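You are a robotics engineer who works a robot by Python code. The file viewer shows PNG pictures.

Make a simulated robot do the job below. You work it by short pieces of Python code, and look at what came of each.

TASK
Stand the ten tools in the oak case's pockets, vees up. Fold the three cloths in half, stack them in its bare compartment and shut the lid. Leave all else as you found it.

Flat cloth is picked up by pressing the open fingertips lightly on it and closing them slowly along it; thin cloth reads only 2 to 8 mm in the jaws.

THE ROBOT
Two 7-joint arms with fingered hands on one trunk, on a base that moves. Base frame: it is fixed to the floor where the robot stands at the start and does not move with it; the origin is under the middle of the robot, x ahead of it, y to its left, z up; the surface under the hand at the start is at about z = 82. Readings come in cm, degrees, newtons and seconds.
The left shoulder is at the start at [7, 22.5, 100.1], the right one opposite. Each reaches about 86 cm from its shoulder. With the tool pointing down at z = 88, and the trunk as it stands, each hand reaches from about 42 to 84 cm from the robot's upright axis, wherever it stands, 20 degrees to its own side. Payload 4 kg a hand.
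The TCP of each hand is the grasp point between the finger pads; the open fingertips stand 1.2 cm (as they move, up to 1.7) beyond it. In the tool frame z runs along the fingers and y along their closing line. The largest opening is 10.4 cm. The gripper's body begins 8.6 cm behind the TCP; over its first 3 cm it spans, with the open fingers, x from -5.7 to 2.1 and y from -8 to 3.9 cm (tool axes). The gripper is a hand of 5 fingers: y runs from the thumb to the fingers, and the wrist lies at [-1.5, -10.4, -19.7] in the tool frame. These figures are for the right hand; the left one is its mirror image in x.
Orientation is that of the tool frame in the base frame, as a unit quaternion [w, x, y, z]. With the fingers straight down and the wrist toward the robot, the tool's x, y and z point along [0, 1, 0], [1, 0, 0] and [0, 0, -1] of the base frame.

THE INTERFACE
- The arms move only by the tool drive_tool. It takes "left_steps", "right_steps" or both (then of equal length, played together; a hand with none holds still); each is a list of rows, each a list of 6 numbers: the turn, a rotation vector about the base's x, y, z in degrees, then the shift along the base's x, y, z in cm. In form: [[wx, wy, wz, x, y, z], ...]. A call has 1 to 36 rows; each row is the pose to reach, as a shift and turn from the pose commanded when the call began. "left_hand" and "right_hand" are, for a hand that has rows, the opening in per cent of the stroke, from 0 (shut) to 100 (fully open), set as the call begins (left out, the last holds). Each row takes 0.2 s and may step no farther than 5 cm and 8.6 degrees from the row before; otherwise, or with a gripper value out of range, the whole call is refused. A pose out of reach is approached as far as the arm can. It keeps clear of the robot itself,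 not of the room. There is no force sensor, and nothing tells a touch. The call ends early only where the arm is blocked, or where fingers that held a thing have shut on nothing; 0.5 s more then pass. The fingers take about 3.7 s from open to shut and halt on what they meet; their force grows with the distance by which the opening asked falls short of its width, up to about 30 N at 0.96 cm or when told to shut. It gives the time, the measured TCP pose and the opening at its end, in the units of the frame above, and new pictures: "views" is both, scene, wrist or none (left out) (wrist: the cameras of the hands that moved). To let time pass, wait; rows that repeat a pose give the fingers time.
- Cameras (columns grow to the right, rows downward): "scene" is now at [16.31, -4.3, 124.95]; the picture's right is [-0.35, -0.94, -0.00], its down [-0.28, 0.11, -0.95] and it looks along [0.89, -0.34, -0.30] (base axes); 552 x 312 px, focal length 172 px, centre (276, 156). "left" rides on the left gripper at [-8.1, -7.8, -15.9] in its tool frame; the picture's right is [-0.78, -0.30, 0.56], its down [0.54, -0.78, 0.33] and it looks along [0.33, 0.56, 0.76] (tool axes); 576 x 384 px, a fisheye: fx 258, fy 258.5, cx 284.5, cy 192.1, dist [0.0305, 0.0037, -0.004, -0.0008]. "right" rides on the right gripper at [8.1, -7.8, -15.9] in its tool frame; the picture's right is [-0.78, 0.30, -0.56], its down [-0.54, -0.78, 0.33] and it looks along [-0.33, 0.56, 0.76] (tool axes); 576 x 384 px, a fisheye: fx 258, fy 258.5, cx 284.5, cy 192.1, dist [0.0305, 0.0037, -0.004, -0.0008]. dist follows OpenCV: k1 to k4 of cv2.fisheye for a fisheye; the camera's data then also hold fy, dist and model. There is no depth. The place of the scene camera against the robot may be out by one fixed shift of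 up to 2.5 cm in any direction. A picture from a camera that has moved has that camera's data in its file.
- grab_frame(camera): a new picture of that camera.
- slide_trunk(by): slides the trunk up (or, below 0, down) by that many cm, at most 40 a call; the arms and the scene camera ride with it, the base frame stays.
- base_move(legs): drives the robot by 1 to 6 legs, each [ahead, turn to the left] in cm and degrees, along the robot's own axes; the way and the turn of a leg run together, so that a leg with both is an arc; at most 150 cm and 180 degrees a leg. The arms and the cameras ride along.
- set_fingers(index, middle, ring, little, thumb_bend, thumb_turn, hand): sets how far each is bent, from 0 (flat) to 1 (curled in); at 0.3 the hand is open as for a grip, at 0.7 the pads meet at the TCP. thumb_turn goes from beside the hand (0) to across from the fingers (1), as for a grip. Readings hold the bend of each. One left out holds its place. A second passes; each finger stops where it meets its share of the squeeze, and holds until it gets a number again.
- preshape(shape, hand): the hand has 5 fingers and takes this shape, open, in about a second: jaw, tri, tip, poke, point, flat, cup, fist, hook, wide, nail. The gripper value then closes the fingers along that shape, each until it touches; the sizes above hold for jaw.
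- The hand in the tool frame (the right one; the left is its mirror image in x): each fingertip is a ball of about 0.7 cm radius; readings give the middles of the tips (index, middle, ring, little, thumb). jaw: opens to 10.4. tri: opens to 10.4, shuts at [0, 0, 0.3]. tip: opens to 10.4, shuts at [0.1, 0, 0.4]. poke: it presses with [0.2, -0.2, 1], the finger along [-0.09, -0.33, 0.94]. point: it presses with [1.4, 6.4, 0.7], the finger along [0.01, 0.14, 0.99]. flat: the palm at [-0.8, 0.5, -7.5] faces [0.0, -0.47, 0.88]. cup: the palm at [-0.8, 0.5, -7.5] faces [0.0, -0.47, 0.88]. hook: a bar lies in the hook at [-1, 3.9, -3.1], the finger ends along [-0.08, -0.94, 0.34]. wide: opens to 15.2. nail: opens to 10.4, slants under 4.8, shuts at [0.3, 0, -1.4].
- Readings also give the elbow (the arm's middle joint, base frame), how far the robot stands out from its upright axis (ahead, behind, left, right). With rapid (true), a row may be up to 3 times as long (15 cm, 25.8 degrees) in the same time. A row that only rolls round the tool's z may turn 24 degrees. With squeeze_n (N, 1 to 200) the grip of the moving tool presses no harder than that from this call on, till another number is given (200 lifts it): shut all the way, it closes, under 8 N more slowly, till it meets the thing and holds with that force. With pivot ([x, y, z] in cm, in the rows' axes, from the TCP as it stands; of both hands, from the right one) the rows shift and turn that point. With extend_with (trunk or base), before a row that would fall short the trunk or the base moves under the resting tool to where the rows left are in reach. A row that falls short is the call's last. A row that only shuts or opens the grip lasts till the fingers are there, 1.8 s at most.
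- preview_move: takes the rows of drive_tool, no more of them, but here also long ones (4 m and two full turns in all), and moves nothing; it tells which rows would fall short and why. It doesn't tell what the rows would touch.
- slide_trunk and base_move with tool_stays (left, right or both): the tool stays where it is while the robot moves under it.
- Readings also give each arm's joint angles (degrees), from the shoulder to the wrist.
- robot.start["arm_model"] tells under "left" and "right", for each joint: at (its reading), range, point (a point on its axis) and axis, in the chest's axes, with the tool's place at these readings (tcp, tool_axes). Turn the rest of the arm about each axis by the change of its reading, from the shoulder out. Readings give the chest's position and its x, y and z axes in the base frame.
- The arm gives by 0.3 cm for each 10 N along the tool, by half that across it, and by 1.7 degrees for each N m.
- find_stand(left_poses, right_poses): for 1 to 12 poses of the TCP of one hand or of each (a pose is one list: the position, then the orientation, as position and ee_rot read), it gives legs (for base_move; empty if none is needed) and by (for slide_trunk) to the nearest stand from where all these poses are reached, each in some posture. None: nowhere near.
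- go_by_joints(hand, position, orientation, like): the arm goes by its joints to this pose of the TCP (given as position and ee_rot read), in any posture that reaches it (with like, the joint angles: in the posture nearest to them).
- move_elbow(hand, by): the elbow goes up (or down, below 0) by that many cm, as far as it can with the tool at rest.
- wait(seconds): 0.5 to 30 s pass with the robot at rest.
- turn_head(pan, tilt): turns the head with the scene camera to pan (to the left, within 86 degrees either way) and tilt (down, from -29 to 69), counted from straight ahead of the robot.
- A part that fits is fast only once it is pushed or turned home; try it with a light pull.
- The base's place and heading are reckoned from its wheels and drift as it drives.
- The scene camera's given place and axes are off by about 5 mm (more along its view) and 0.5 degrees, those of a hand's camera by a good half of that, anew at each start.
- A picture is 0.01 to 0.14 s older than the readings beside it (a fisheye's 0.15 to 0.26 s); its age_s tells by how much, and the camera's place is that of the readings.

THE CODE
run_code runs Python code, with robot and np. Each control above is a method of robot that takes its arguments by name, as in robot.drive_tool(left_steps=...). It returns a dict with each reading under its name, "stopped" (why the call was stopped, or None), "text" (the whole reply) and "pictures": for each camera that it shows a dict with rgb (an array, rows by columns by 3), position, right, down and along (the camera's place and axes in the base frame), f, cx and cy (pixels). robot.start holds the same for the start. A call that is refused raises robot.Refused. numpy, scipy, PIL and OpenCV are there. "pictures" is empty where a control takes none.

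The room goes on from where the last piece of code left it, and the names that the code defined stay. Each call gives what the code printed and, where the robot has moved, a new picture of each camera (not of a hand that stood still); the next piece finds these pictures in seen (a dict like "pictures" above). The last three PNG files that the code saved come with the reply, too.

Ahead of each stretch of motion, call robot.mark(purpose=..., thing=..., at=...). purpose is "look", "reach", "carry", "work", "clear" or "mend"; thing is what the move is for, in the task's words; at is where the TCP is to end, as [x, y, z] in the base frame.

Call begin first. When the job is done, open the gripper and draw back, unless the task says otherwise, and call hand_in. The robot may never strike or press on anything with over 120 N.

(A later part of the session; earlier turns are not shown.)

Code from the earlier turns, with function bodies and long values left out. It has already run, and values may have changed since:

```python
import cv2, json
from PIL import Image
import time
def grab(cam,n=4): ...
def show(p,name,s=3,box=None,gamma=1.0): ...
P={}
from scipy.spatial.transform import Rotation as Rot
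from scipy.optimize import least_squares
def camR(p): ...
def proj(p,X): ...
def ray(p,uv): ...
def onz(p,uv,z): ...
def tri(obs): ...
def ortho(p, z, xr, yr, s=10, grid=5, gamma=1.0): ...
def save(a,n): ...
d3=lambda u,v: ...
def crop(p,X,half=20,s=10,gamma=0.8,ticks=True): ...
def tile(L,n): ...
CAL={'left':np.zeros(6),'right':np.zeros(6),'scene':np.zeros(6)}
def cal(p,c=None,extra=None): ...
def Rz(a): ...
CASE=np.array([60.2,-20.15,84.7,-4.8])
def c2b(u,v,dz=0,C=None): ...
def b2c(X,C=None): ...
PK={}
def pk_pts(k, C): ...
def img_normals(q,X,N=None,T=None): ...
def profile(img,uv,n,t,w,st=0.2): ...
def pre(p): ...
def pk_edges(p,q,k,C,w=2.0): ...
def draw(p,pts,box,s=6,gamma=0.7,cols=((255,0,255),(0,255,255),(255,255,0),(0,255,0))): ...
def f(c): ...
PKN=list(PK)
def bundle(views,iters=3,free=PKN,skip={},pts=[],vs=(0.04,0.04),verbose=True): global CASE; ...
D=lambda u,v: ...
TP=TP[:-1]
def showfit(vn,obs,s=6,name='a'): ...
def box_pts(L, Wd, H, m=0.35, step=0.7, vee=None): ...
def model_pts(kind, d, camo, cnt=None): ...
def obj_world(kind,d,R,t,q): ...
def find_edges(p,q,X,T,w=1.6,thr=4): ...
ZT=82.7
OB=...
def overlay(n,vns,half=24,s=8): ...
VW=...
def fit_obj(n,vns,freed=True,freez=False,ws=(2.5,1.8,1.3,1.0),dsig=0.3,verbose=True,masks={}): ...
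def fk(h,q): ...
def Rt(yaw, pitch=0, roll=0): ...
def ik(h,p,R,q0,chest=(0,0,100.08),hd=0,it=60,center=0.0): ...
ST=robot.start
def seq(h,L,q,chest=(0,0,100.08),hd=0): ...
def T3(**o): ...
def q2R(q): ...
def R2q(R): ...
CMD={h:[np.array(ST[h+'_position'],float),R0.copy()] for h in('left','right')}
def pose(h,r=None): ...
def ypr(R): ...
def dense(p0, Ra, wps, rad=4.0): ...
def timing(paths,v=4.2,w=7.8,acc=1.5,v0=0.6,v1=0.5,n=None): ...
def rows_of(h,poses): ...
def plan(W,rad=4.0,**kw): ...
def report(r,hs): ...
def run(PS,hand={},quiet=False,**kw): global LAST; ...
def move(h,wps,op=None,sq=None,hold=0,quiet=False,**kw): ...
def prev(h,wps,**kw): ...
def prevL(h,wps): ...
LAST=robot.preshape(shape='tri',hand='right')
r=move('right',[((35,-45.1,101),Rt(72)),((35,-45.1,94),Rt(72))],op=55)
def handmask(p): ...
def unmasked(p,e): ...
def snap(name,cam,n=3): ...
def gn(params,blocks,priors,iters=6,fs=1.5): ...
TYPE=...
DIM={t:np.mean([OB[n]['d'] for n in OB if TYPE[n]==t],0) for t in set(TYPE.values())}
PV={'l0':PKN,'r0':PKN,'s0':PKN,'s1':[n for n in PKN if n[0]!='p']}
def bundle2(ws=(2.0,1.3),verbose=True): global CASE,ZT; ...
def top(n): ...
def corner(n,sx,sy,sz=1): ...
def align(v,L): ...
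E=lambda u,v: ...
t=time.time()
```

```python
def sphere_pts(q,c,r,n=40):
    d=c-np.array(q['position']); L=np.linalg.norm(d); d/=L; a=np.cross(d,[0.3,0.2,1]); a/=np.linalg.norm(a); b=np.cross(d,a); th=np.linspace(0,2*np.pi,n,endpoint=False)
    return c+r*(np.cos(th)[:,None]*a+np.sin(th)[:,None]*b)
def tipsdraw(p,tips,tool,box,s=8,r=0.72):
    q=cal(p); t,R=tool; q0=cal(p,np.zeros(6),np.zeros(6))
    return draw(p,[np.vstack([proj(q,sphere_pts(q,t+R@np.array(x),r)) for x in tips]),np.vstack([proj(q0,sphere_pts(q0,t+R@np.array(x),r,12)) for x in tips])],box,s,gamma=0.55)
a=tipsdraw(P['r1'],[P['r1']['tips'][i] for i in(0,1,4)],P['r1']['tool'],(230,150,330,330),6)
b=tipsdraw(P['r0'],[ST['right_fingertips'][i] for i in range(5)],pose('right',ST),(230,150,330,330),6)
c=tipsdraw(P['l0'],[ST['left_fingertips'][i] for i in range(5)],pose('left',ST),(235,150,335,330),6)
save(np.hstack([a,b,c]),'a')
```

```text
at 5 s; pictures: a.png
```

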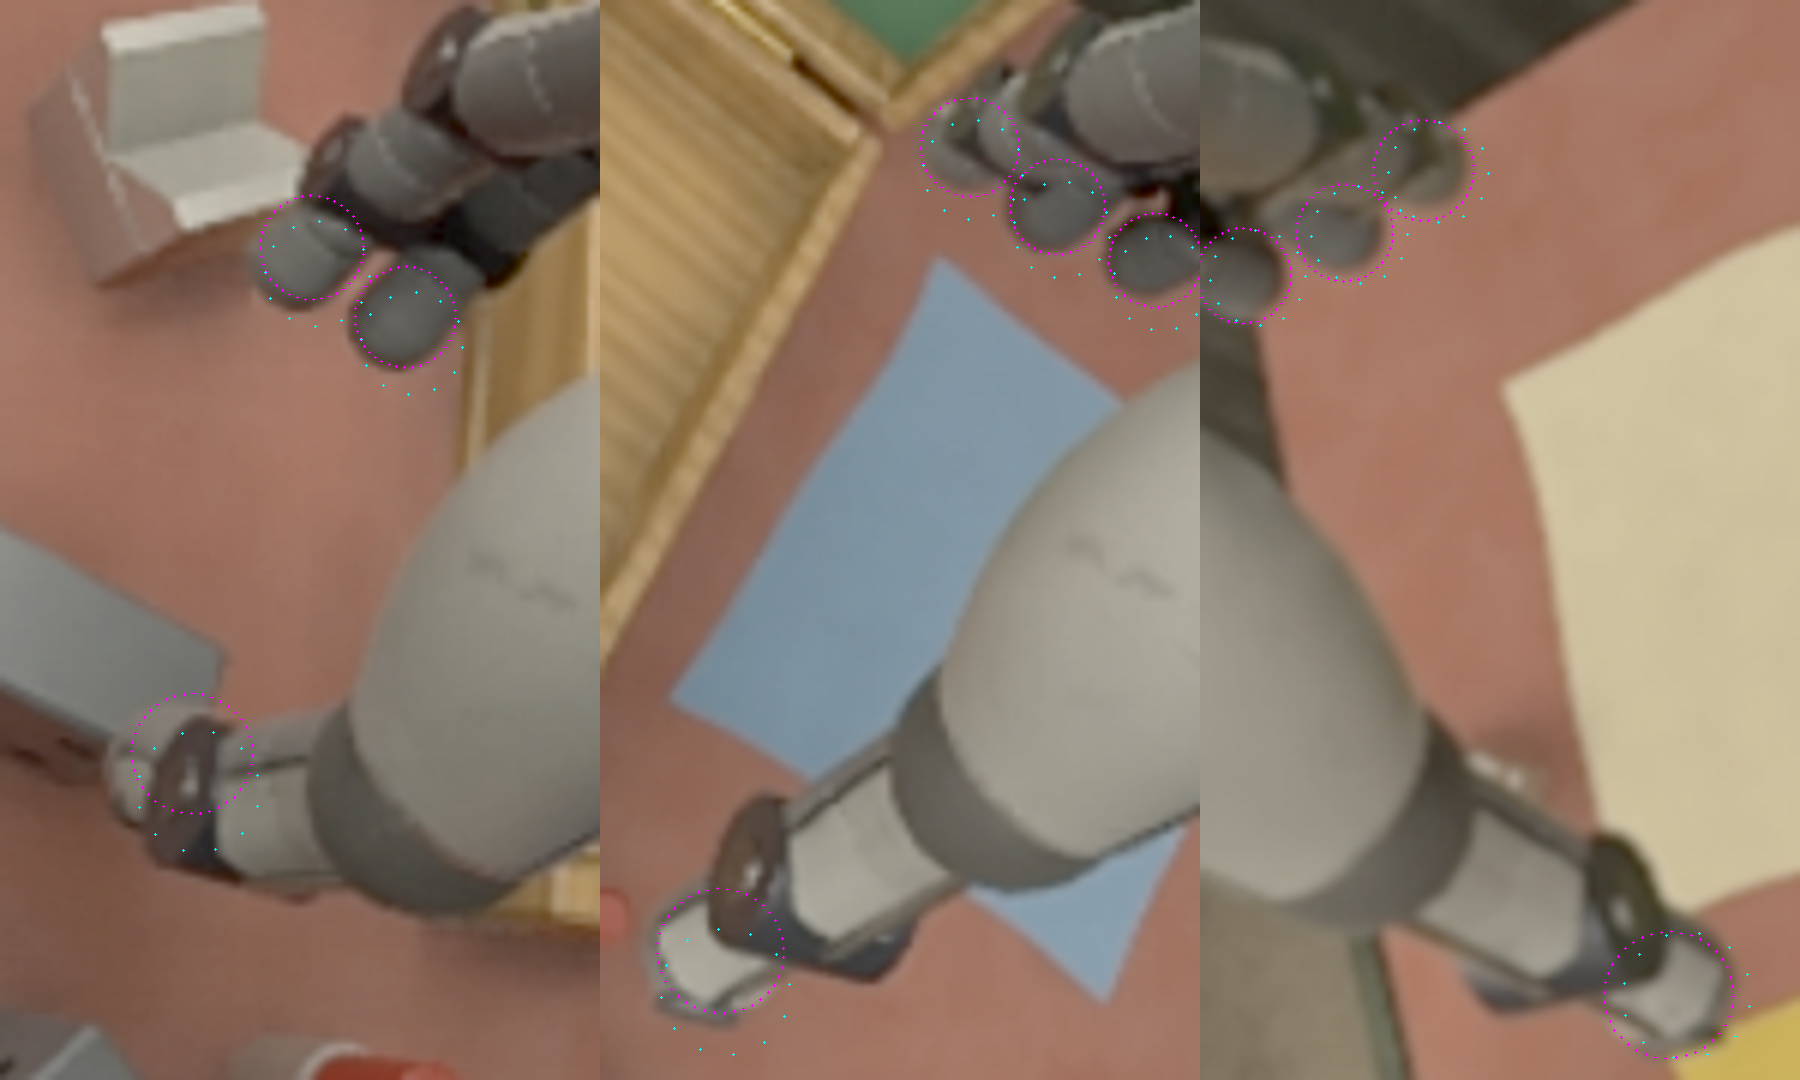

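```python
def grip(h,op=0,sq=None,n=1):
    return run({h:[tuple(CMD[h])]*n},{h:op},**({'squeeze_n':sq} if sq else {}))
def inhand(h,n,r=None):
    t,R=pose(h,r); o=OB[n]; return R.T@(np.r_[o['p'][:2],ZT]-t), R.T@Rz(o['p'][2])
o=OB['b1']; g=np.r_[o['p'][:2],85.15]; R=Rt(o['p'][2])
robot.mark(purpose='reach',thing='first drilled block',at=g.round(1).tolist())
move('right',[(g+[0,0,4],R),(g,R)],op=42,v=3)
r=grip('right',0); print(r['right_fingertips'],r['right_bend'])
HOLD=inhand('right','b1')
snap('r2','right')
save(tile(overlay('b1',['r2'],70,6),1),'a')
```

```text
right t 6.7 pos [ 34.4  -45.74  85.12] err [-0.04  0.01 -0.03] ypr [73.  -0.2 -0. ] open 4.24 q [ 133.  104. -116.  104.  119.  -94.  -64.] elb [3.2, -55.0, 95.3]
right t 8.4 pos [ 34.47 -45.74  85.12] err [ 0.03  0.01 -0.03] ypr [72.8 -0.1 -0.1] open 1.61 q [ 133.  104. -116.  104.  119.  -94.  -64.] elb [3.2, -55.0, 95.3]
[[0.88, 1.61, 0.38], [-0.31, 1.57, 0.35], [-2.5, -0.7, -6.12], [-3.54, -0.71, -6.73], [0.1, -1.74, 0.36]] [0.63, 0.62, 0.99, 1.0, 0.62, 1.0]
at 8 s; pictures: scene, right, a.png
```

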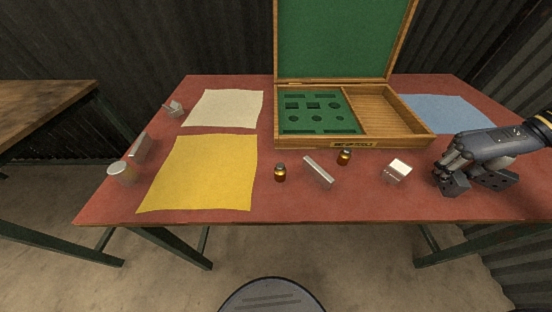

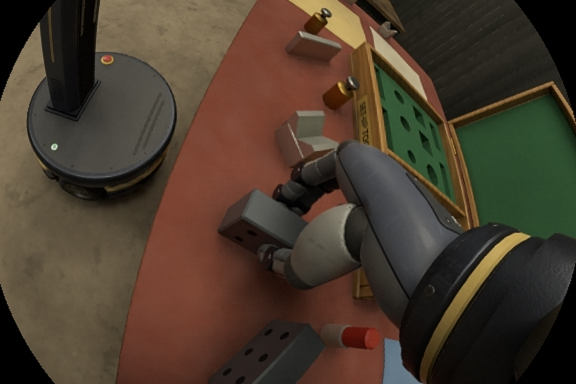

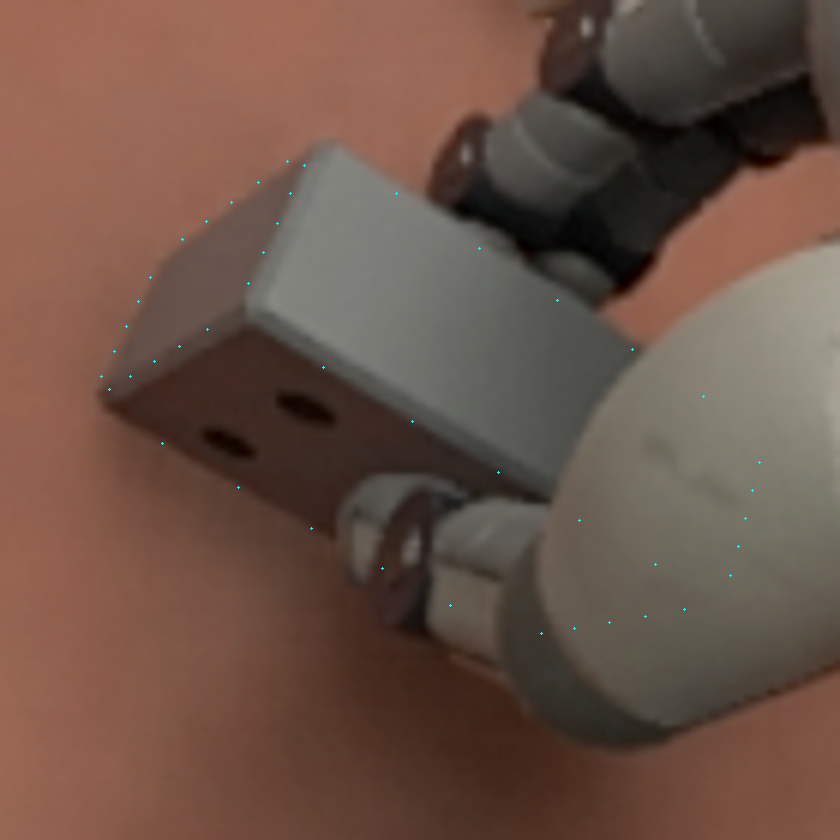

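```python
def target(pk,hold,dz,flip=0,du=0,dv=0):
    # tool pose that puts the held thing's bottom middle dz over the felt at pocket pk, upright
    th,Rh=hold; R=Rz(CASE[3]+flip)@Rh.T; X=c2b(PK[pk][0]+du,PK[pk][1]+dv,dz); return X-R@th,R
hp,hR=target('bL',HOLD,1.3); print(hp,ypr(hR))
robot.mark(purpose='carry',thing='first drilled block',at=target('bL',HOLD,-1.8)[0].round(1).tolist())
p0,Ra=CMD['right']
r=move('right',[(p0+[0,0,10],Ra),(np.r_[hp[:2],95],hR),(hp,hR)],rad=5)
print(r['right_fingertips'])
snap('r3','right'); snap('l3','left'); snap('s3','scene')
def held_draw(n,hold,vns,h,half=60,s=5,pk=None):
    t,R=pose(h); th,Rh=hold; L=[]; o=OB[n]
    for vn in vns:
        p=P[vn]; q=cal(p); X,T,V=obj_world(o['kind'],o['d'],R@Rh,t+R@th,q); pts=[proj(q,X[V])]
        if pk: pts.append(proj(q,pk_pts(PK[pk],CASE)[0]))
        u,v=proj(q,t+R@th+[0,0,1.2]); hf=half if p['cam']==h else half//2; box=(int(u)-hf,int(v)-hf,int(u)+hf,int(v)+hf)
        L.append(draw(p,pts,box,s if p['cam']==h else 2*s,cols=((0,255,255),(255,0,255))))
    return np.hstack(L)
save(held_draw('b1',HOLD,['r3','l3','s3'],'right',pk='bL'),'a')
```

```text
[ 74.50921345 -15.35581932  89.23540642] [-4.76536619 -0.0960825  -0.13043882]
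right t 13.1 pos [ 74.47 -15.36  89.28] err [-0.04 -0.    0.04] ypr [-4.6 -0.3 -0.2] open 1.46 q [ 114.   17. -124.   58.   98.  -54.   46.] elb [36.7, -30.5, 112.3]
[[0.9, 1.55, 0.4], [-0.69, 1.61, 0.54], [-2.49, -0.5, -6.49], [-3.69, -0.57, -7.08], [-0.09, -1.9, 0.34]]
at 13 s; pictures: scene, right, a.png
```

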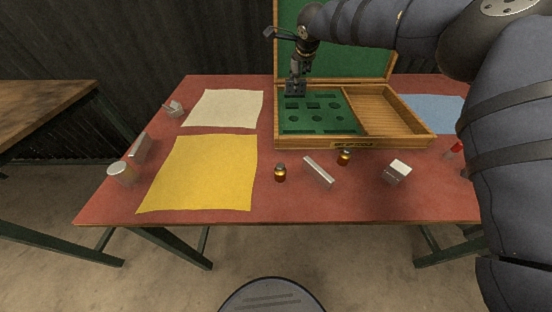

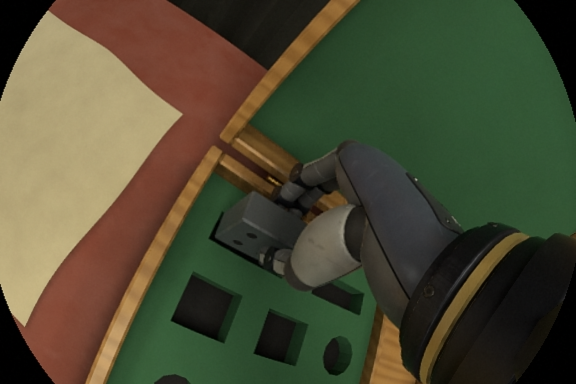

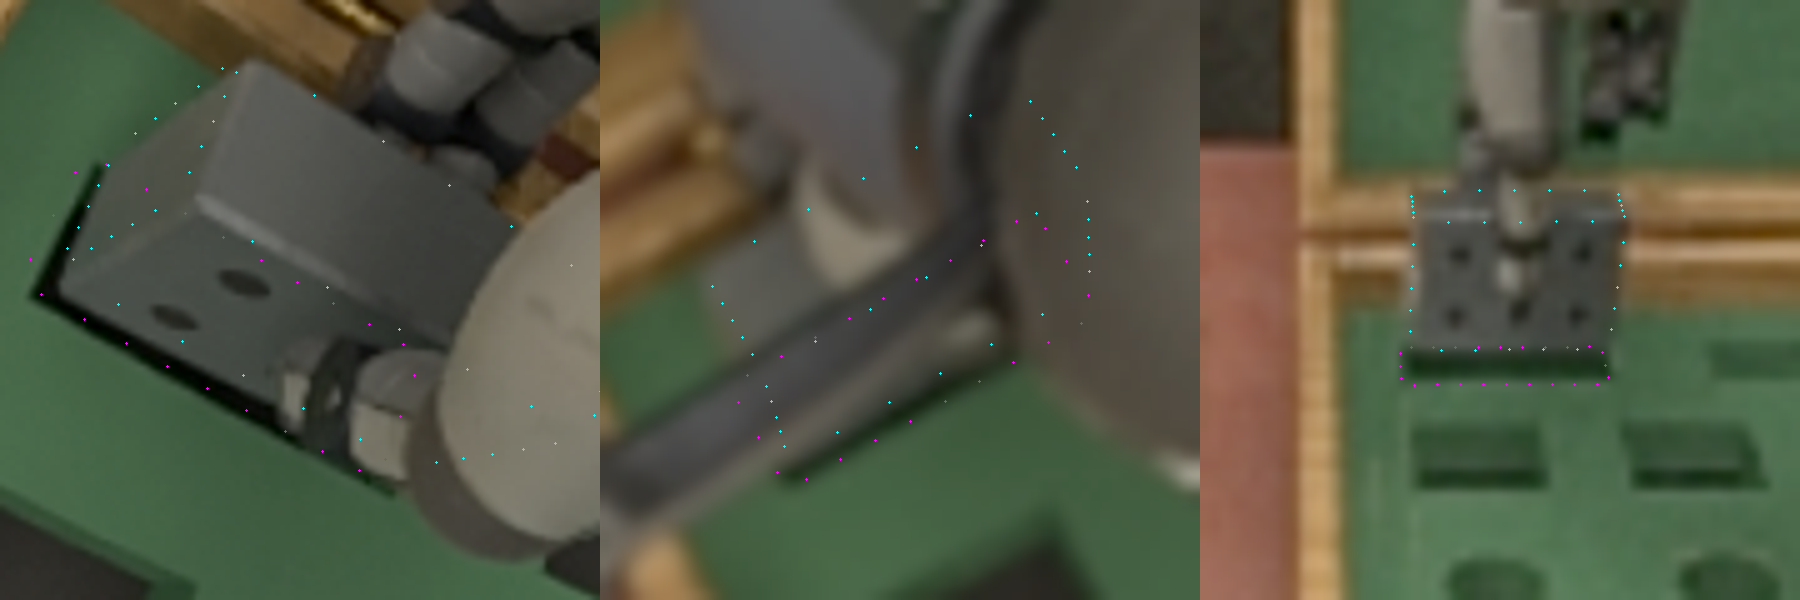

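```python
def refit_view(v,ns,ws=(3,2,1.3),sg=(0.15,0.15)):
    p=P[v]; x=p.get('extra',np.zeros(6)).copy()
    for w in ws:
        p['extra']=x; q=cal(p); obs=[]
        for n in ns:
            e,nn,ok=pk_edges(p,q,PK[n],CASE,w); ok&=unmasked(p,e); obs.append((pk_pts(PK[n],CASE)[0],e,nn,ok))
        X,e,nn,ok=[np.concatenate(z) for z in zip(*obs)]
        s=least_squares(lambda x:np.r_[((proj(cal(p,None,x),X)-e)*nn).sum(1)[ok]/0.45,x[:3]/sg[0],x[3:]/sg[1]],x,loss='cauchy',f_scale=2); x=s.x
    p['extra']=x; print(v,'extra',x.round(2),'n',ok.sum(),'med',np.median(np.abs(s.fun)).round(2))
def fit_held(n,hold,vns,h,ws=(6,4,2.5,1.5),sp=(0.25,0.25,0.25),sr=(5,5,3),masks={},tool=None,init=None):
    t,R=tool or pose(h); th0,Rh0=hold; o=OB[n]; x=np.zeros(6) if init is None else np.array(init,float)
    def ps(x):
        dR=Rot.from_rotvec(np.radians(x[3:])).as_matrix(); return dR@th0+x[:3],dR@Rh0
    Q={v:cal(P[v]) for v in vns}
    for w in ws:
        th,Rh=ps(x); obs=[]
        for v in vns:
            X,T,V=obj_world(o['kind'],o['d'],R@Rh,t+R@th,Q[v]); e,nn,ok=find_edges(P[v],Q[v],X,T,w if P[v]['cam']==h else max(w/3,1),thr=2.5); ok&=V&unmasked(P[v],e)
            if v in masks: ok&=masks[v](e)
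            obs.append((v,e,nn,ok))
        def f(x):
            th,Rh=ps(x)
            return np.concatenate([((proj(Q[v],obj_world(o['kind'],o['d'],R@Rh,t+R@th,Q[v])[0])-e)*nn).sum(1)[ok]/0.7 for v,e,nn,ok in obs]+[x[:3]/sp,x[3:]/sr])
        s=least_squares(f,x,loss='cauchy',f_scale=max(1.5,w/1.5)); x=s.x
    th,Rh=ps(x); print('held dx',x.round(2),'med',np.median(np.abs(s.fun)).round(2),[int(o_[3].sum()) for o_ in obs])
    global DBG; DBG={v:e[ok] for v,e,nn,ok in obs}
    return th,Rh
def where(hold,pk,h):
    t,R=pose(h); th,Rh=hold; X=b2c(t+R@th)-np.r_[PK[pk][:2],0]; M=Rz(-CASE[3])@R@Rh
    print('bottom vs pocket (u,v,z)',X.round(2),'yaw,pitch,roll',Rot.from_matrix(M).as_euler('ZYX',degrees=True).round(1))
refit_view('r3',['vL','vR','cyl','bR','jL']); refit_view('r2',['pL','pR','jL','jR','vL','vR','bL','red']); refit_view('s3',['vL','vR','cyl','bR','jL','jR','red'],ws=(2,1.3))
PV['r3']=['vL','vR','cyl','bR','jL']; PV['r2']=['pL','pR','jL','jR','vL','vR','bL','red']
for n in ['b2','red','j2','parR','j1']: VW[n].append('r2')
bundle2(ws=(1.5,1.2))
refit_view('s3',['vL','vR','cyl','bR','jL','jR','red'],ws=(2,1.3))
H2=fit_held('b1',HOLD,['r3','s3'],'right',init=[0,0,0,3,0,0]); where(H2,'bL','right')
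save(held_draw('b1',H2,['r3','s3'],'right',pk='bL',s=7),'a')
```

```text
r3 extra [-0.32 -0.07  0.53 -0.15  0.09  0.14] n 75 med 0.86
r2 extra [-0.26  0.07  0.13 -0.02  0.07 -0.02] n 147 med 0.2
s3 extra [-0.    0.09 -0.1   0.06  0.05 -0.  ] n 144 med 0.17
med 0.25 CASE [ 59.82 -20.47  85.    -4.67] [0.06 0.06 0.21 0.12] ZT 82.17
left [ 0.5  -0.11 -0.13  0.09 -0.06  0.04] [0.17 0.16 0.19 0.13 0.14 0.11]
right [ 0.29  0.46 -0.18 -0.2   0.15  0.11] [0.13 0.1  0.16 0.06 0.05 0.08]
scene [ 0.56 -2.7  -0.53  0.28  0.12 -0.1 ] [0.12 0.13 0.22 0.08 0.1  0.08]
{'par': [1.29, 9.29, 3.6], 'blk': [2.42, 7.29, 4.73], 'jack': [2.9, 5.08, 1.73, 2.99], 'cyl': [4.02, 5.38], 'red': [2.18, 5.22, 1.84, 2.61], 'vee': [4.01, 4.34, 4.09, 0.57]}
{'b1': [34.58, -45.8, 72.99], 'b2': [34.62, -55.62, -45.98], 'parR': [39.41, -15.67, -58.92], 'parL': [52.25, 31.1, -86.81], 'vR': [37.73, -34.79, 31.18], 'vL': [70.62, 27.83, 49.67], 'j1': [39.96, -6.64, 0.0], 'j2': [43.51, -23.91, -0.0], 'red': [42.77, -53.7, 0.0], 'cyl': [42.42, 30.41, -0.0]}
{'bL': [13.98, 6.01, 2.7, 7.71], 'bR': [13.97, -5.46, 2.73, 7.71], 'vL': [7.47, 7.5, 4.26, 4.66], 'vR': [7.48, 0.01, 4.25, 4.64], 'cyl': [7.49, -7.47, 4.25], 'jL': [0.0, 7.49, 3.19], 'jR': [-0.0, -0.0, 3.19], 'red': [0.0, -7.47, 2.37], 'pL': [-6.5, 6.27, 1.61, 9.59], 'pR': [-6.49, -5.8, 1.6, 9.57]}
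{'l0': 0.01, 'r0': 0.03, 'r1': 0.11, 'r2': 0.04, 'r3': 0.07, 's0': 0.1, 's1': 0.11}
[np.float64(82.35), np.float64(82.16), np.float64(82.24), np.float64(82.07), np.float64(87.04), np.float64(87.1), np.float64(82.36)]
s3 extra [-0.01  0.1  -0.05  0.05  0.03  0.  ] n 144 med 0.2
held dx [-0.18 -0.05 -0.18  3.91  0.89 -1.  ] med 0.34 [25, 33]
bottom vs pocket (u,v,z) [-0.11  0.17  1.05] yaw,pitch,roll [1.2 4.1 0.9]
at 13 s; pictures: a.png
```

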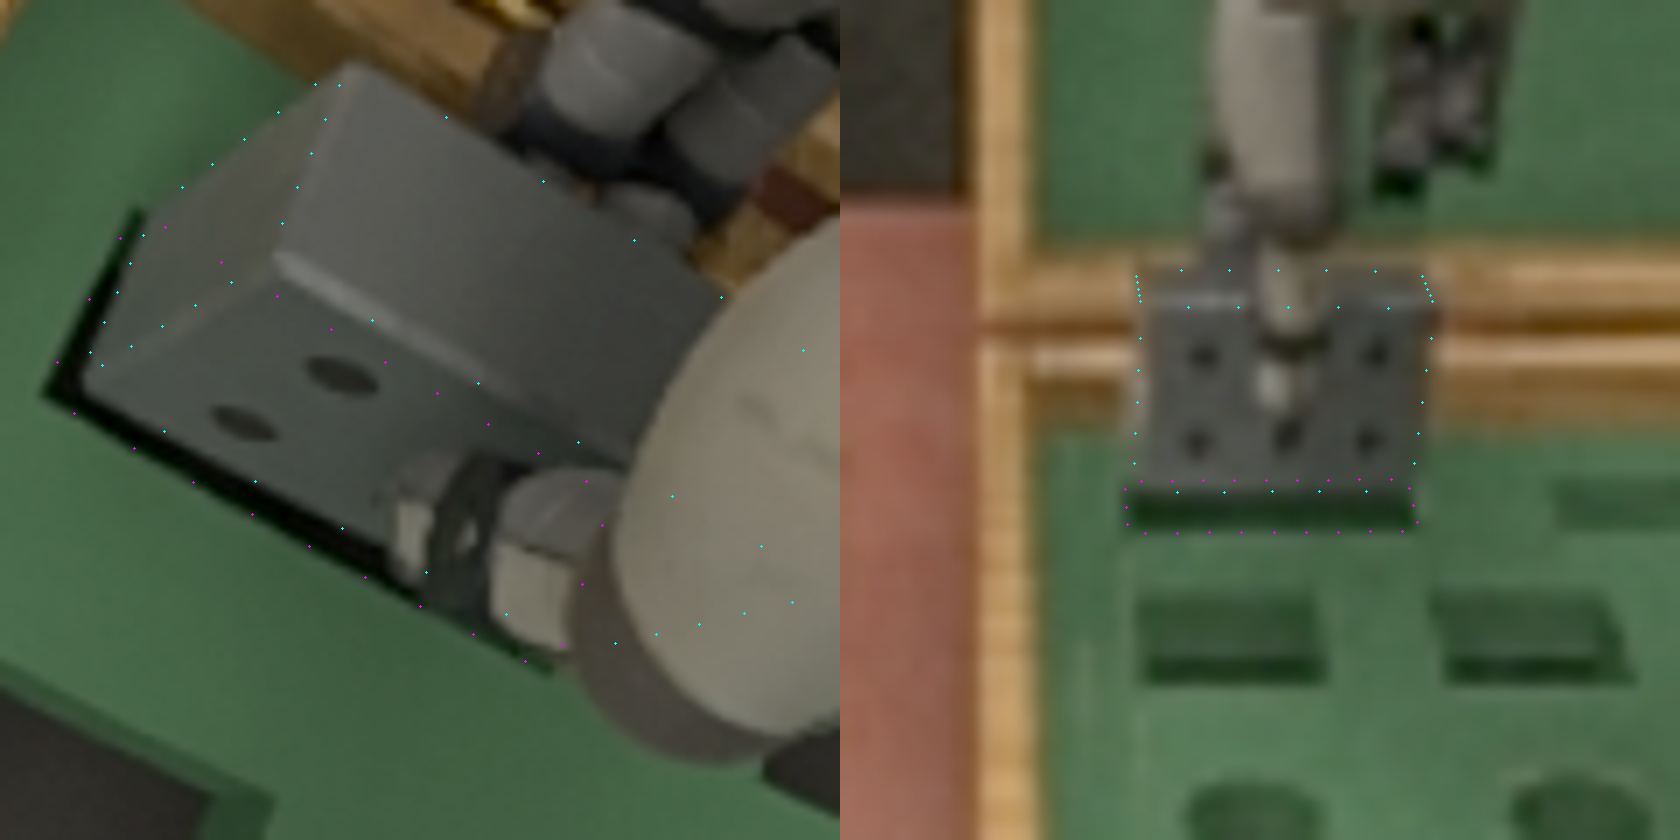

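```python
CH={'blk':0.14,'par':0.1,'vee':0.05}
_model_pts=model_pts
def model_pts(kind,d,camo,cnt=None):
    if kind not in('box','vee'): return _model_pts(kind,d,camo)
    ch=CH['vee'] if kind=='vee' else (CH['blk'] if d[0]>2 else CH['par'])
    X=[];T=[];V=[]; S=np.linspace(0.12,0.88,7)[:,None]
    for A,B,n1,n2 in box_pts(d[0],d[1],d[2],vee=d[3] if kind=='vee' else None):
        n1=n1/np.linalg.norm(n1); n2=n2/np.linalg.norm(n2); t=(B-A)/np.linalg.norm(B-A); x=A+S*(B-A)
        c=camo-x; c/=np.linalg.norm(c,axis=1,keepdims=True); f1=c@n1; f2=c@n2; fc=(f1+f2)/1.414
        if kind=='vee':
            X.append(x-ch*(n1+n2)/2); T.append(np.tile(t,(7,1))); V.append(np.maximum(f1,f2)>0.12); continue
        for off,fa in((n2,f1),(n1,f2)):
            X.append(x-ch*off); T.append(np.tile(t,(7,1)))
            sil=(fa*fc<0); inner=(fa>0.15)&(fc>0.5)&(np.minimum(f1,f2)>0.15)
            V.append((sil|inner)&(np.maximum(f1,f2)>0.1))
    return np.vstack(X),np.vstack(T),np.concatenate(V)
import inspect
def bundle2(ws=(1.5,1.2),verbose=True,vs=(0.06,0.06)):
    global CASE,ZT
    views=sorted(set(PV)|{v for n in VW for v in VW[n]})
    for w in ws:
        pa={'C':CASE.copy(),'ZT':np.array([ZT])}; pr={'ZT':(82,0.5)}; bl=[]
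        for k in CAL: pa[k]=CAL[k].copy(); pr[k]=(0,np.array([.25]*6) if k!='scene' else np.array([2,2,2,.5,.5,.5]))
        for v in views: pa[v]=P[v].get('extra',np.zeros(6)).copy(); pr[v]=(0,np.array([vs[0]]*3+[vs[1]]*3)*(2 if v[0]=='s' else 1))
        for n in PKN: pa['k'+n]=PK[n].copy()
        pr['kjR']=(0,np.array([1e-3,1e-3,100])); pr['kjL']=(0,np.array([1e-2,100,100])); pr['kred']=(0,np.array([1e-2,100,100]))
        for t in DIM: pa['d'+t]=DIM[t].copy(); pr['d'+t]=(DIM[t].copy(),0.2)
        for v,ns in PV.items():
            p=P[v]; q=cal(p)
            for n in ns:
                e,nn,ok=pk_edges(p,q,PK[n],CASE,w); ok&=unmasked(p,e)
                if ok.sum()>3: bl.append((['C','k'+n,p['cam'],v],lambda C,k,c,x,p=p,e=e,nn=nn,ok=ok:((proj(cal(p,c,x),pk_pts(k,C)[0])-e)*nn).sum(1)[ok]/0.45))
        for n,vs_ in VW.items():
            o=OB[n]; pa['o'+n]=np.array(o['p'],float); pr['o'+n]=(pa['o'+n].copy(),np.array([2,2,5.]))
            for v in vs_:
                p=P[v]; q=cal(p); X,T,V=obj_world(o['kind'],DIM[TYPE[n]],Rz(o['p'][2]),np.r_[o['p'][:2],ZT],q); e,nn,ok=find_edges(p,q,X,T,w); ok&=V&unmasked(p,e)
                def f(x,d,z,c,ex,p=p,e=e,nn=nn,ok=ok,kind=o['kind']):
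                    q=cal(p,c,ex); return ((proj(q,obj_world(kind,d,Rz(x[2]),np.r_[x[:2],z],q)[0])-e)*nn).sum(1)[ok]/0.9
                bl.append((['o'+n,'d'+TYPE[n],'ZT',p['cam'],v],f))
        for i,(X,o) in enumerate(TP):
            pa['t%d'%i]=X.copy()
            for v,uv in o.items(): bl.append((['t%d'%i,P[v]['cam'],v],lambda X,c,x,p=P[v],uv=uv:(proj(cal(p,c,x),X)-uv)/0.7))
        for v,X,uv in TIPS: bl.append(([P[v]['cam']],lambda c,p=P[v],X=X,uv=uv:(proj(cal(p,c,np.zeros(6)),X)-uv)/1.2))
        sd,med=gn(pa,bl,pr,iters=3)
        CASE=pa['C']; ZT=float(pa['ZT'][0])
        for k in CAL: CAL[k]=pa[k]
        for v in views: P[v]['extra']=pa[v]
        for n in PKN: PK[n]=pa['k'+n]
        for t in DIM: DIM[t]=pa['d'+t]
        for n in OB:
            OB[n]['d']=list(DIM[TYPE[n]])
            if n in VW: OB[n]['p']=list(pa['o'+n])
        for i,t in enumerate(TP): t[0][:]=pa['t%d'%i]
    if verbose:
        print('med',round(med,2),'CASE',CASE.round(2),sd['C'].round(2),'ZT',round(ZT,2))
        for k in CAL: print(k,CAL[k].round(2))
        print({t:DIM[t].round(2).tolist() for t in DIM}); print({n:np.round(OB[n]['p'],2).tolist() for n in VW})
        print({v:P[v]['extra'].round(2).tolist() for v in views})
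TIPS=[]
def addtip(v,tool,tip,uv): TIPS.append((v,tool[0]+tool[1]@np.array(tip),np.array(uv)))
addtip('r1',P['r1']['tool'],P['r1']['tips'][0],(230+301/6,150+257/6)); addtip('r1',P['r1']['tool'],P['r1']['tips'][1],(230+402/6,150+321/6))
addtip('r0',pose('right',ST),ST['right_fingertips'][1],(230+458/6,150+205/6)); addtip('r0',pose('right',ST),ST['right_fingertips'][2],(230+557/6,150+258/6))
addtip('l0',pose('left',ST),ST['left_fingertips'][1],(235+135/6,150+220/6)); addtip('l0',pose('left',ST),ST['left_fingertips'][2],(235+37/6,150+272/6))
bundle2(ws=(1.8,1.3,1.2))
refit_view('s3',['vL','vR','cyl','bR','jL','jR','red'],ws=(2,1.3))
H2=fit_held('b1',HOLD,['r3','s3'],'right',init=[-.15,0,-.15,4,0,0],ws=(4,3,2,1.5)); where(H2,'bL','right')
save(held_draw('b1',H2,['r3','s3'],'right',pk='bL',s=7),'a')
```

```text
med 0.24 CASE [ 59.85 -20.34  84.87  -4.68] [0.07 0.05 0.09 0.12] ZT 81.99
left [ 0.36  0.04 -0.05  0.06 -0.05  0.05]
right [ 0.18  0.38 -0.14 -0.14  0.17  0.1 ]
scene [ 0.53 -2.51 -0.54  0.33  0.09 -0.09]
{'par': [1.38, 9.4, 3.67], 'blk': [2.47, 7.43, 4.87], 'jack': [2.89, 5.13, 1.73, 2.99], 'cyl': [4.02, 5.4], 'red': [2.2, 5.26, 1.88, 2.6], 'vee': [4.07, 4.37, 4.18, 0.6]}
{'b1': [34.52, -45.69, 72.97], 'b2': [34.59, -55.56, -45.85], 'parR': [39.38, -15.51, -58.87], 'parL': [52.27, 31.31, -86.57], 'vR': [37.7, -34.68, 31.18], 'vL': [70.62, 28.01, 50.86], 'j1': [39.94, -6.47, -0.0], 'j2': [43.5, -23.78, -0.0], 'red': [42.77, -53.66, 0.0], 'cyl': [42.46, 30.67, -0.0]}
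{'l0': [0.04, -0.03, -0.0, -0.01, -0.01, 0.0], 'r0': [-0.0, 0.04, -0.05, 0.02, 0.04, 0.03], 'r1': [0.11, -0.01, -0.12, 0.03, -0.12, -0.01], 'r2': [-0.01, -0.04, 0.06, -0.02, 0.02, -0.01], 'r3': [-0.09, 0.03, 0.1, -0.04, 0.07, 0.0], 's0': [-0.04, -0.07, 0.12, -0.04, -0.01, -0.01], 's1': [0.04, 0.06, -0.12, 0.06, 0.02, 0.0]}
s3 extra [-0.01  0.1  -0.07  0.05  0.03 -0.01] n 144 med 0.2
held dx [-0.1   0.05  0.03  4.48  1.56 -2.8 ] med 0.19 [45, 51]
bottom vs pocket (u,v,z) [-0.08  0.15  0.98] yaw,pitch,roll [3.  4.7 1.7]
at 13 s; pictures: a.png
```

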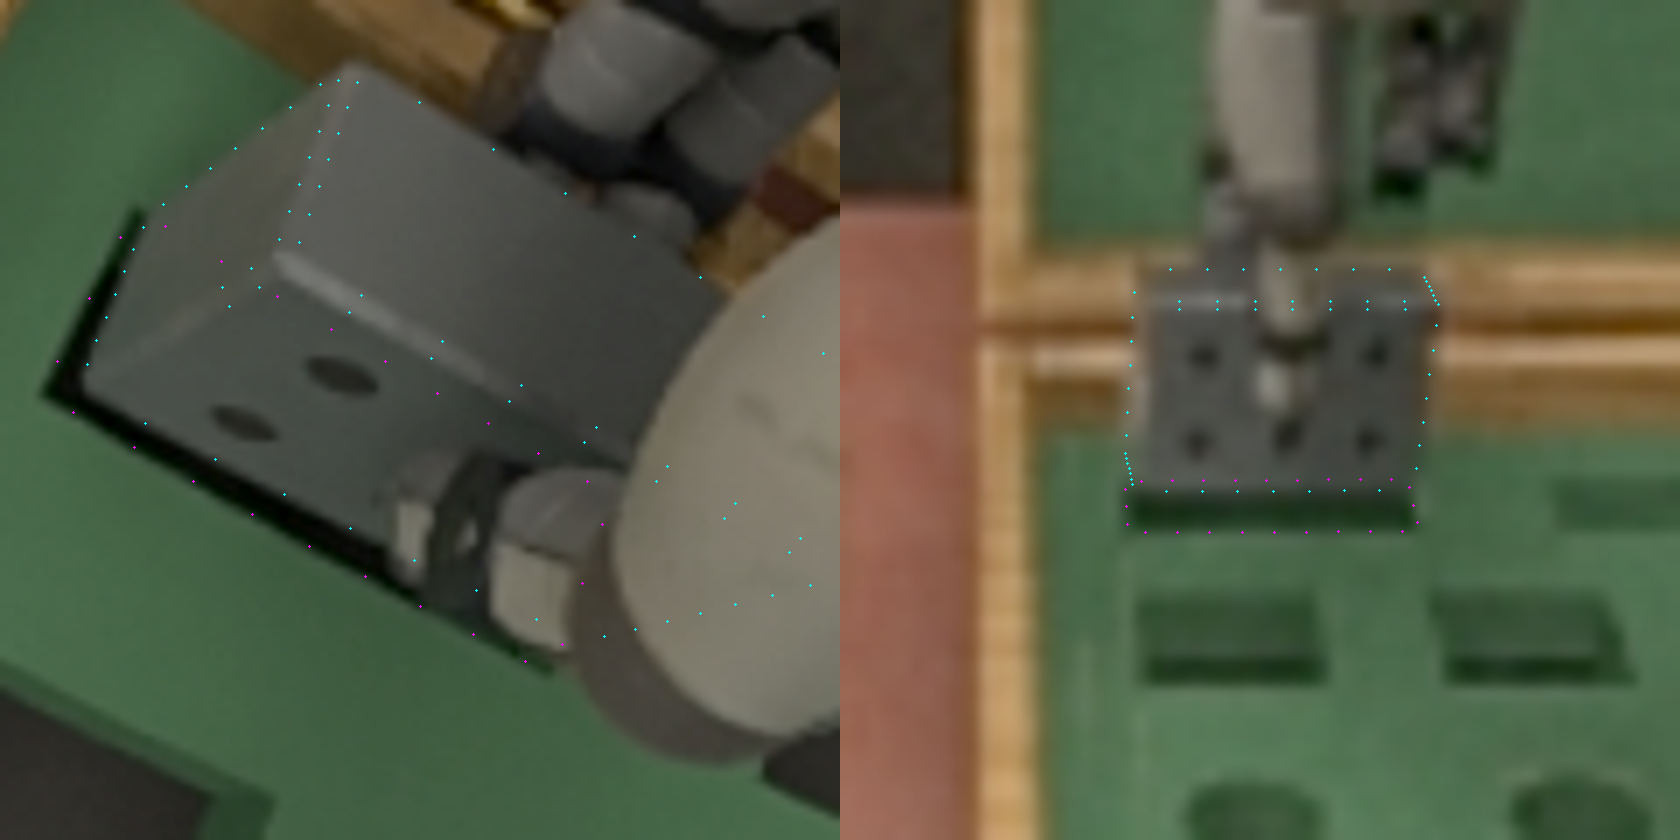

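```python
snap('r3b','right',8); P['r3b']['extra']=P['r3']['extra'].copy()
def enh(p,box,s=10,lo=None,hi=None,pts=(),ticks=10):
    a=np.array(Image.fromarray(p['rgb']).crop(box)).astype(float)
    lo=np.percentile(a,1) if lo is None else lo; hi=np.percentile(a,99) if hi is None else hi
    a=np.clip((a-lo)/(hi-lo),0,1)*255; a=np.ascontiguousarray(cv2.resize(a.astype(np.uint8),None,fx=s,fy=s,interpolation=cv2.INTER_CUBIC))
    for L,c in zip(pts,((0,255,255),(255,0,255),(255,255,0))):
        for u,v in L:
            if abs(u)<3000 and abs(v)<3000: cv2.circle(a,(int((u-box[0])*s),int((v-box[1])*s)),2,c,-1)
    if ticks:
        for u in range(box[0],box[2]):
            if u%ticks==0: cv2.line(a,((u-box[0])*s,0),((u-box[0])*s,8),(255,255,0),1); cv2.putText(a,str(u),((u-box[0])*s+2,18),0,0.4,(255,255,0),1)
        for v in range(box[1],box[3]):
            if v%ticks==0: cv2.line(a,(0,(v-box[1])*s),(8,(v-box[1])*s),(255,255,0),1); cv2.putText(a,str(v),(9,(v-box[1])*s+4),0,0.4,(255,255,0),1)
    return a
def blob(p,uv,r=4):
    g=p['rgb'].astype(float).mean(2); uv=np.array(uv,float)
    for i in range(5):
        u0,v0=int(uv[0]-r-1),int(uv[1]-r-1); w=g[v0:v0+int(2*r+3),u0:u0+int(2*r+3)]; yy,xx=np.mgrid[:w.shape[0],:w.shape[1]]+0.5
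        d=np.hypot(xx+u0-uv[0],yy+v0-uv[1]); bg=np.median(w[(d>r*0.75)&(d<r*1.2)]); mn=w[d<r].min(); k=np.clip((bg-w)/(bg-mn)-0.3,0,0.5)*(d<r)
        uv=np.array([(k*xx).sum()/k.sum()+u0,(k*yy).sum()/k.sum()+v0])
    return uv
def on_face(p,uv,n,sx):
    q=cal(p); o=OB[n]; R=Rz(o['p'][2]); t=np.r_[o['p'][:2],ZT]; c=R.T@(q['position']-t); d=R.T@ray(q,uv); return c+d*(sx*o['d'][0]/2-c[0])/d[0]
for v,n,L,r in [('r1','b2',[E(554,816),E(574,822),E(517,848),E(533,857),E(477,882),E(491,895)],3.5),('s1','b2',[D(1438,512),D(1474,527),D(1511,542),D(1415,528),D(1447,543),D(1482,558)],2.8),('r2','b1',[(237.6,239.2),(250.3,233.5)],6.5)]:
    print(v,[on_face(P[v],blob(P[v],uv,r),n,-1)[1:].round(2).tolist() for uv in L])
save(enh(P['r3b'],(205,180,315,275),12,lo=20,hi=110),'a')
```

```text
r1 [[2.2, 1.28], [2.2, 3.5], [-0.01, 1.32], [0.01, 3.52], [-2.2, 1.33], [-2.19, 3.56]]
s1 [[2.18, 3.53], [-0.02, 3.55], [-2.18, 3.58], [2.23, 1.4], [0.02, 1.39], [-2.15, 1.4]]
r2 [[2.16, 1.22], [2.16, 3.43]]
at 13 s; pictures: a.png
```

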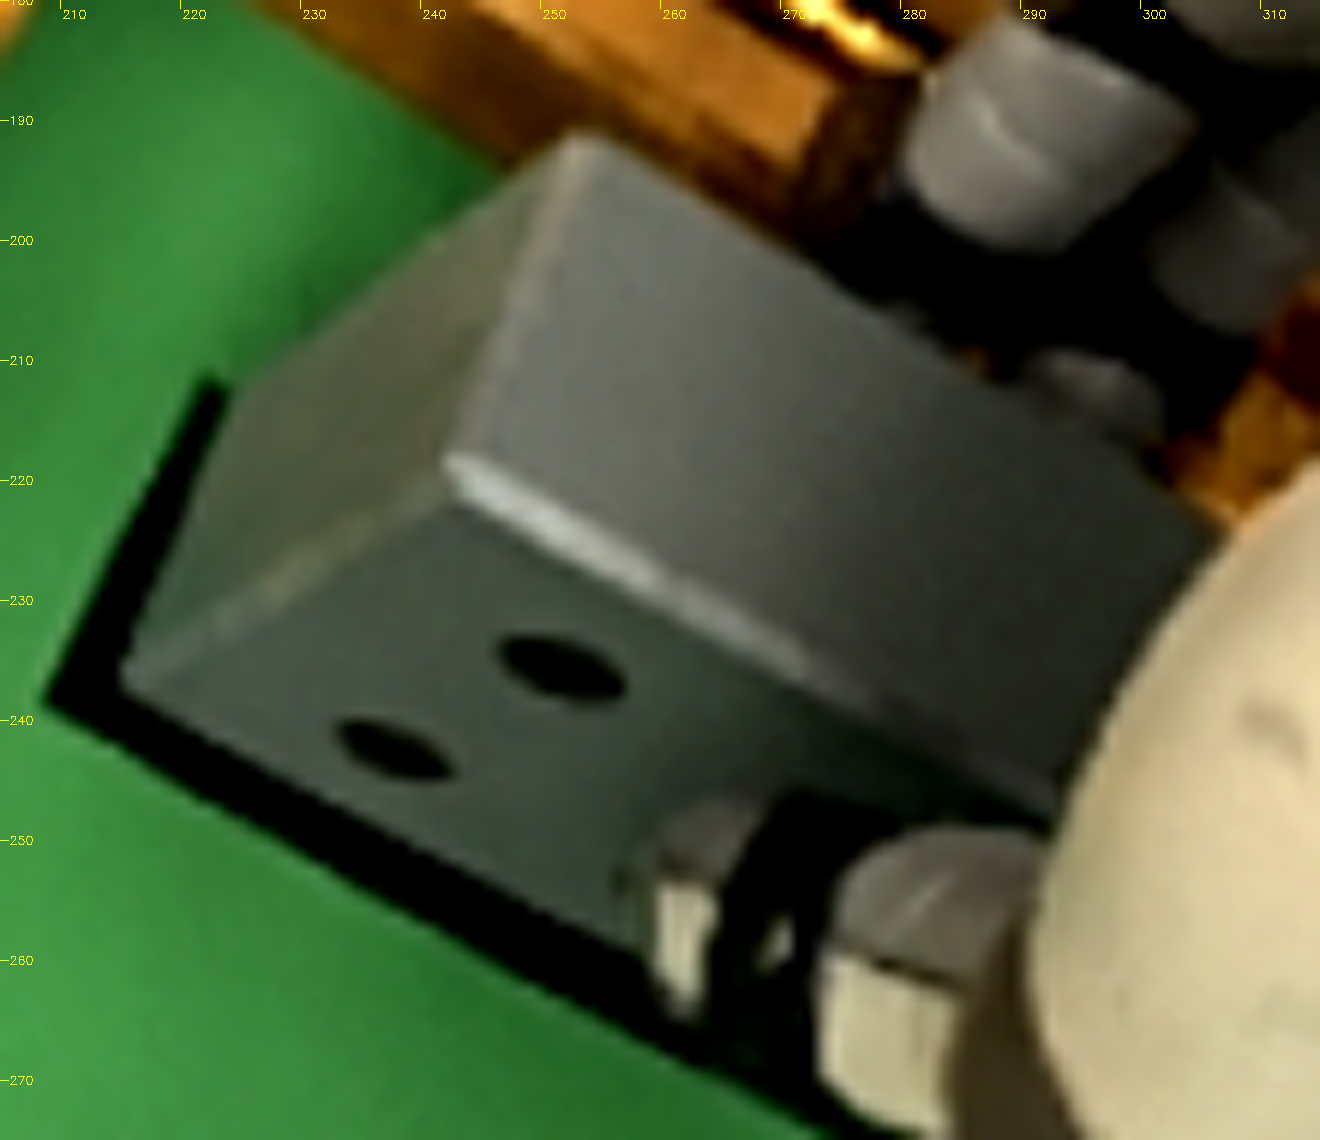

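```python
def fit_held(n,hold,vns,h,ws=(6,4,2.5,1.5),sp=(0.3,0.3,0.3),sr=(6,6,4),masks={},tool=None,init=None,pts=[],d=None):
    t,R=tool or pose(h); th0,Rh0=hold; o=OB[n]; x=np.zeros(6) if init is None else np.array(init,float); d=o['d'] if d is None else d
    def ps(x):
        dR=Rot.from_rotvec(np.radians(x[3:])).as_matrix(); return dR@th0+x[:3],dR@Rh0
    Q={v:cal(P[v]) for v in vns}
    def fp(x):
        th,Rh=ps(x); return [(proj(Q[v],t+R@(th+Rh@np.array(X)))-uv)/(0.3 if P[v]['cam']==h else 0.4) for v,X,uv in pts]+[x[:3]/sp,x[3:]/sr]
    if pts: x=least_squares(lambda x:np.concatenate(fp(x)),x).x
    for w in ws:
        th,Rh=ps(x); obs=[]
        for v in vns:
            X,T,V=obj_world(o['kind'],d,R@Rh,t+R@th,Q[v]); e,nn,ok=find_edges(P[v],Q[v],X,T,w if P[v]['cam']==h else max(w/3,1),thr=2.5); ok&=V&unmasked(P[v],e)
            if v in masks: ok&=masks[v](e)
            obs.append((v,e,nn,ok))
        def f(x):
            th,Rh=ps(x)
            return np.concatenate([((proj(Q[v],obj_world(o['kind'],d,R@Rh,t+R@th,Q[v])[0])-e)*nn).sum(1)[ok]/(0.7 if P[v]['cam']==h else 1.2) for v,e,nn,ok in obs]+fp(x))
        s=least_squares(f,x,loss='cauchy',f_scale=max(1.5,w/1.5)); x=s.x
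    th,Rh=ps(x); print('held dx',x.round(2),'med',np.median(np.abs(s.fun)).round(2),[int(o_[3].sum()) for o_ in obs],[np.round(a*0.3,1).tolist() for a in fp(x)[:-2]])
    return th,Rh
def holes(n,hold,h,vn,which,r):
    t,R=pose(h); th,Rh=hold; q=cal(P[vn]); out=[]
    for y,z in which:
        X=np.array([-OB[n]['d'][0]/2,y,z]); out.append((vn,X,blob(P[vn],proj(q,t+R@(th+Rh@X)),r)))
    return out
def held_enh(n,hold,vn,h,box,s=8,pk=None,**k):
    t,R=pose(h); th,Rh=hold; o=OB[n]; p=P[vn]; q=cal(p); X,T,V=obj_world(o['kind'],o['d'],R@Rh,t+R@th,q); pts=[proj(q,X[V])]
    if pk: pts.append(proj(q,pk_pts(PK[pk],CASE)[0]))
    return enh(p,box,s,pts=pts,**k)
pts=holes('b1',H2,'right','r3b',[(2.2,1.33),(2.2,3.53)],7)+holes('b1',H2,'right','s3',[(2.2,1.33),(2.2,3.53),(-2.2,1.33),(-2.2,3.53)],2.0)
H3=fit_held('b1',HOLD,['r3b','s3'],'right',ws=(2.5,1.8,1.3),pts=pts); where(H3,'bL','right')
H4=fit_held('b1',HOLD,['r3b'],'right',ws=(2.5,1.8,1.3),pts=pts[:2]); where(H4,'bL','right')
save(held_enh('b1',H3,'r3b','right',(205,180,315,275),9,'bL',lo=20,hi=110),'a')
```

```text
held dx [-0.05 -0.3   0.06 19.88 -0.72 -0.26] med 0.42 [28, 14] [[0.6, -0.2], [-1.2, 0.3], [-0.1, 0.1], [-0.4, -0.2], [-0.1, 0.0], [-0.2, -0.2]]
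bottom vs pocket (u,v,z) [-1.32  0.06  1.15] yaw,pitch,roll [ 0.3 20.1 -0.7]
held dx [ 0.14 -0.37 -0.2  20.31  3.23 -3.36] med 0.86 [31] [[-0.5, -0.4], [-0.3, 0.4]]
bottom vs pocket (u,v,z) [-1.42  0.45  1.43] yaw,pitch,roll [ 4.2 20.4  4. ]
at 13 s; pictures: a.png
```

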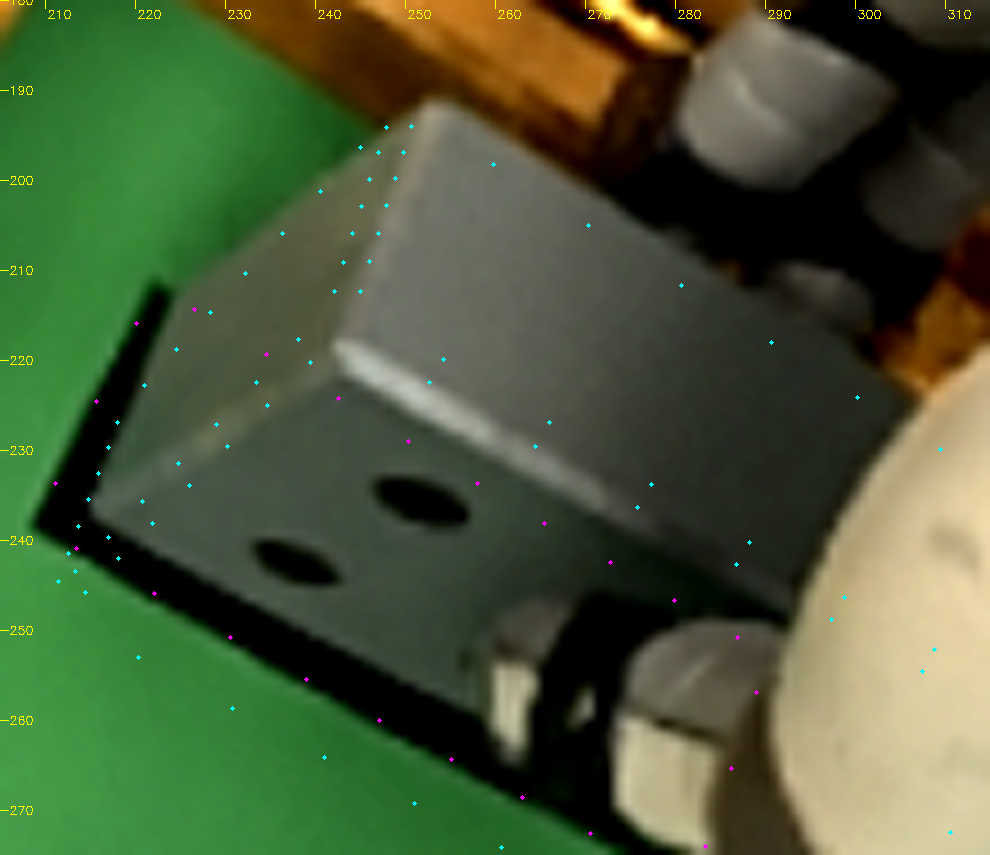

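```python
print([(v,X.round(1).tolist(),uv.round(1).tolist()) for v,X,uv in pts])
pts[0]=('r3b',pts[0][1],blob(P['r3b'],(237.9,242.5),6)); pts[1]=('r3b',pts[1][1],blob(P['r3b'],(251.8,235.7),7)); print(pts[:2])
H3=fit_held('b1',HOLD,['r3b','s3'],'right',ws=(2.5,1.8,1.3),pts=pts); where(H3,'bL','right')
H4=fit_held('b1',HOLD,['r3b'],'right',ws=(2.5,1.8,1.3),pts=pts[:2]); where(H4,'bL','right')
save(held_enh('b1',H3,'r3b','right',(205,180,315,275),9,'bL',lo=20,hi=110),'a')
```

```text
[('r3b', [-1.2, 2.2, 1.3], [234.3, 250.3]), ('r3b', [-1.2, 2.2, 3.5], [251.8, 235.8]), ('s3', [-1.2, 2.2, 1.3], [289.6, 91.7]), ('s3', [-1.2, 2.2, 3.5], [290.1, 85.5]), ('s3', [-1.2, -2.2, 1.3], [301.8, 91.6]), ('s3', [-1.2, -2.2, 3.5], [302.3, 85.2])]
[('r3b', array([-1.23496846,  2.2       ,  1.33      ]), array([237.788     , 242.66782979])), ('r3b', array([-1.23496846,  2.2       ,  3.53      ]), array([251.83647966, 235.78742356]))]
held dx [-0.08  0.03 -0.05  4.42  1.37 -3.02] med 0.19 [43, 50] [[-0.4, 0.1], [-0.1, -0.2], [-0.2, -0.1], [-0.2, -0.0], [-0.3, -0.1], [-0.1, 0.1]]
bottom vs pocket (u,v,z) [-0.1   0.15  1.06] yaw,pitch,roll [3.2 4.6 1.5]
held dx [-0.05 -0.04 -0.19  4.16  1.26 -2.83] med 0.17 [43] [[-0.3, 0.1], [-0.0, -0.1]]
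bottom vs pocket (u,v,z) [-0.15  0.18  1.2 ] yaw,pitch,roll [3.  4.4 1.3]
at 13 s; pictures: a.png
```

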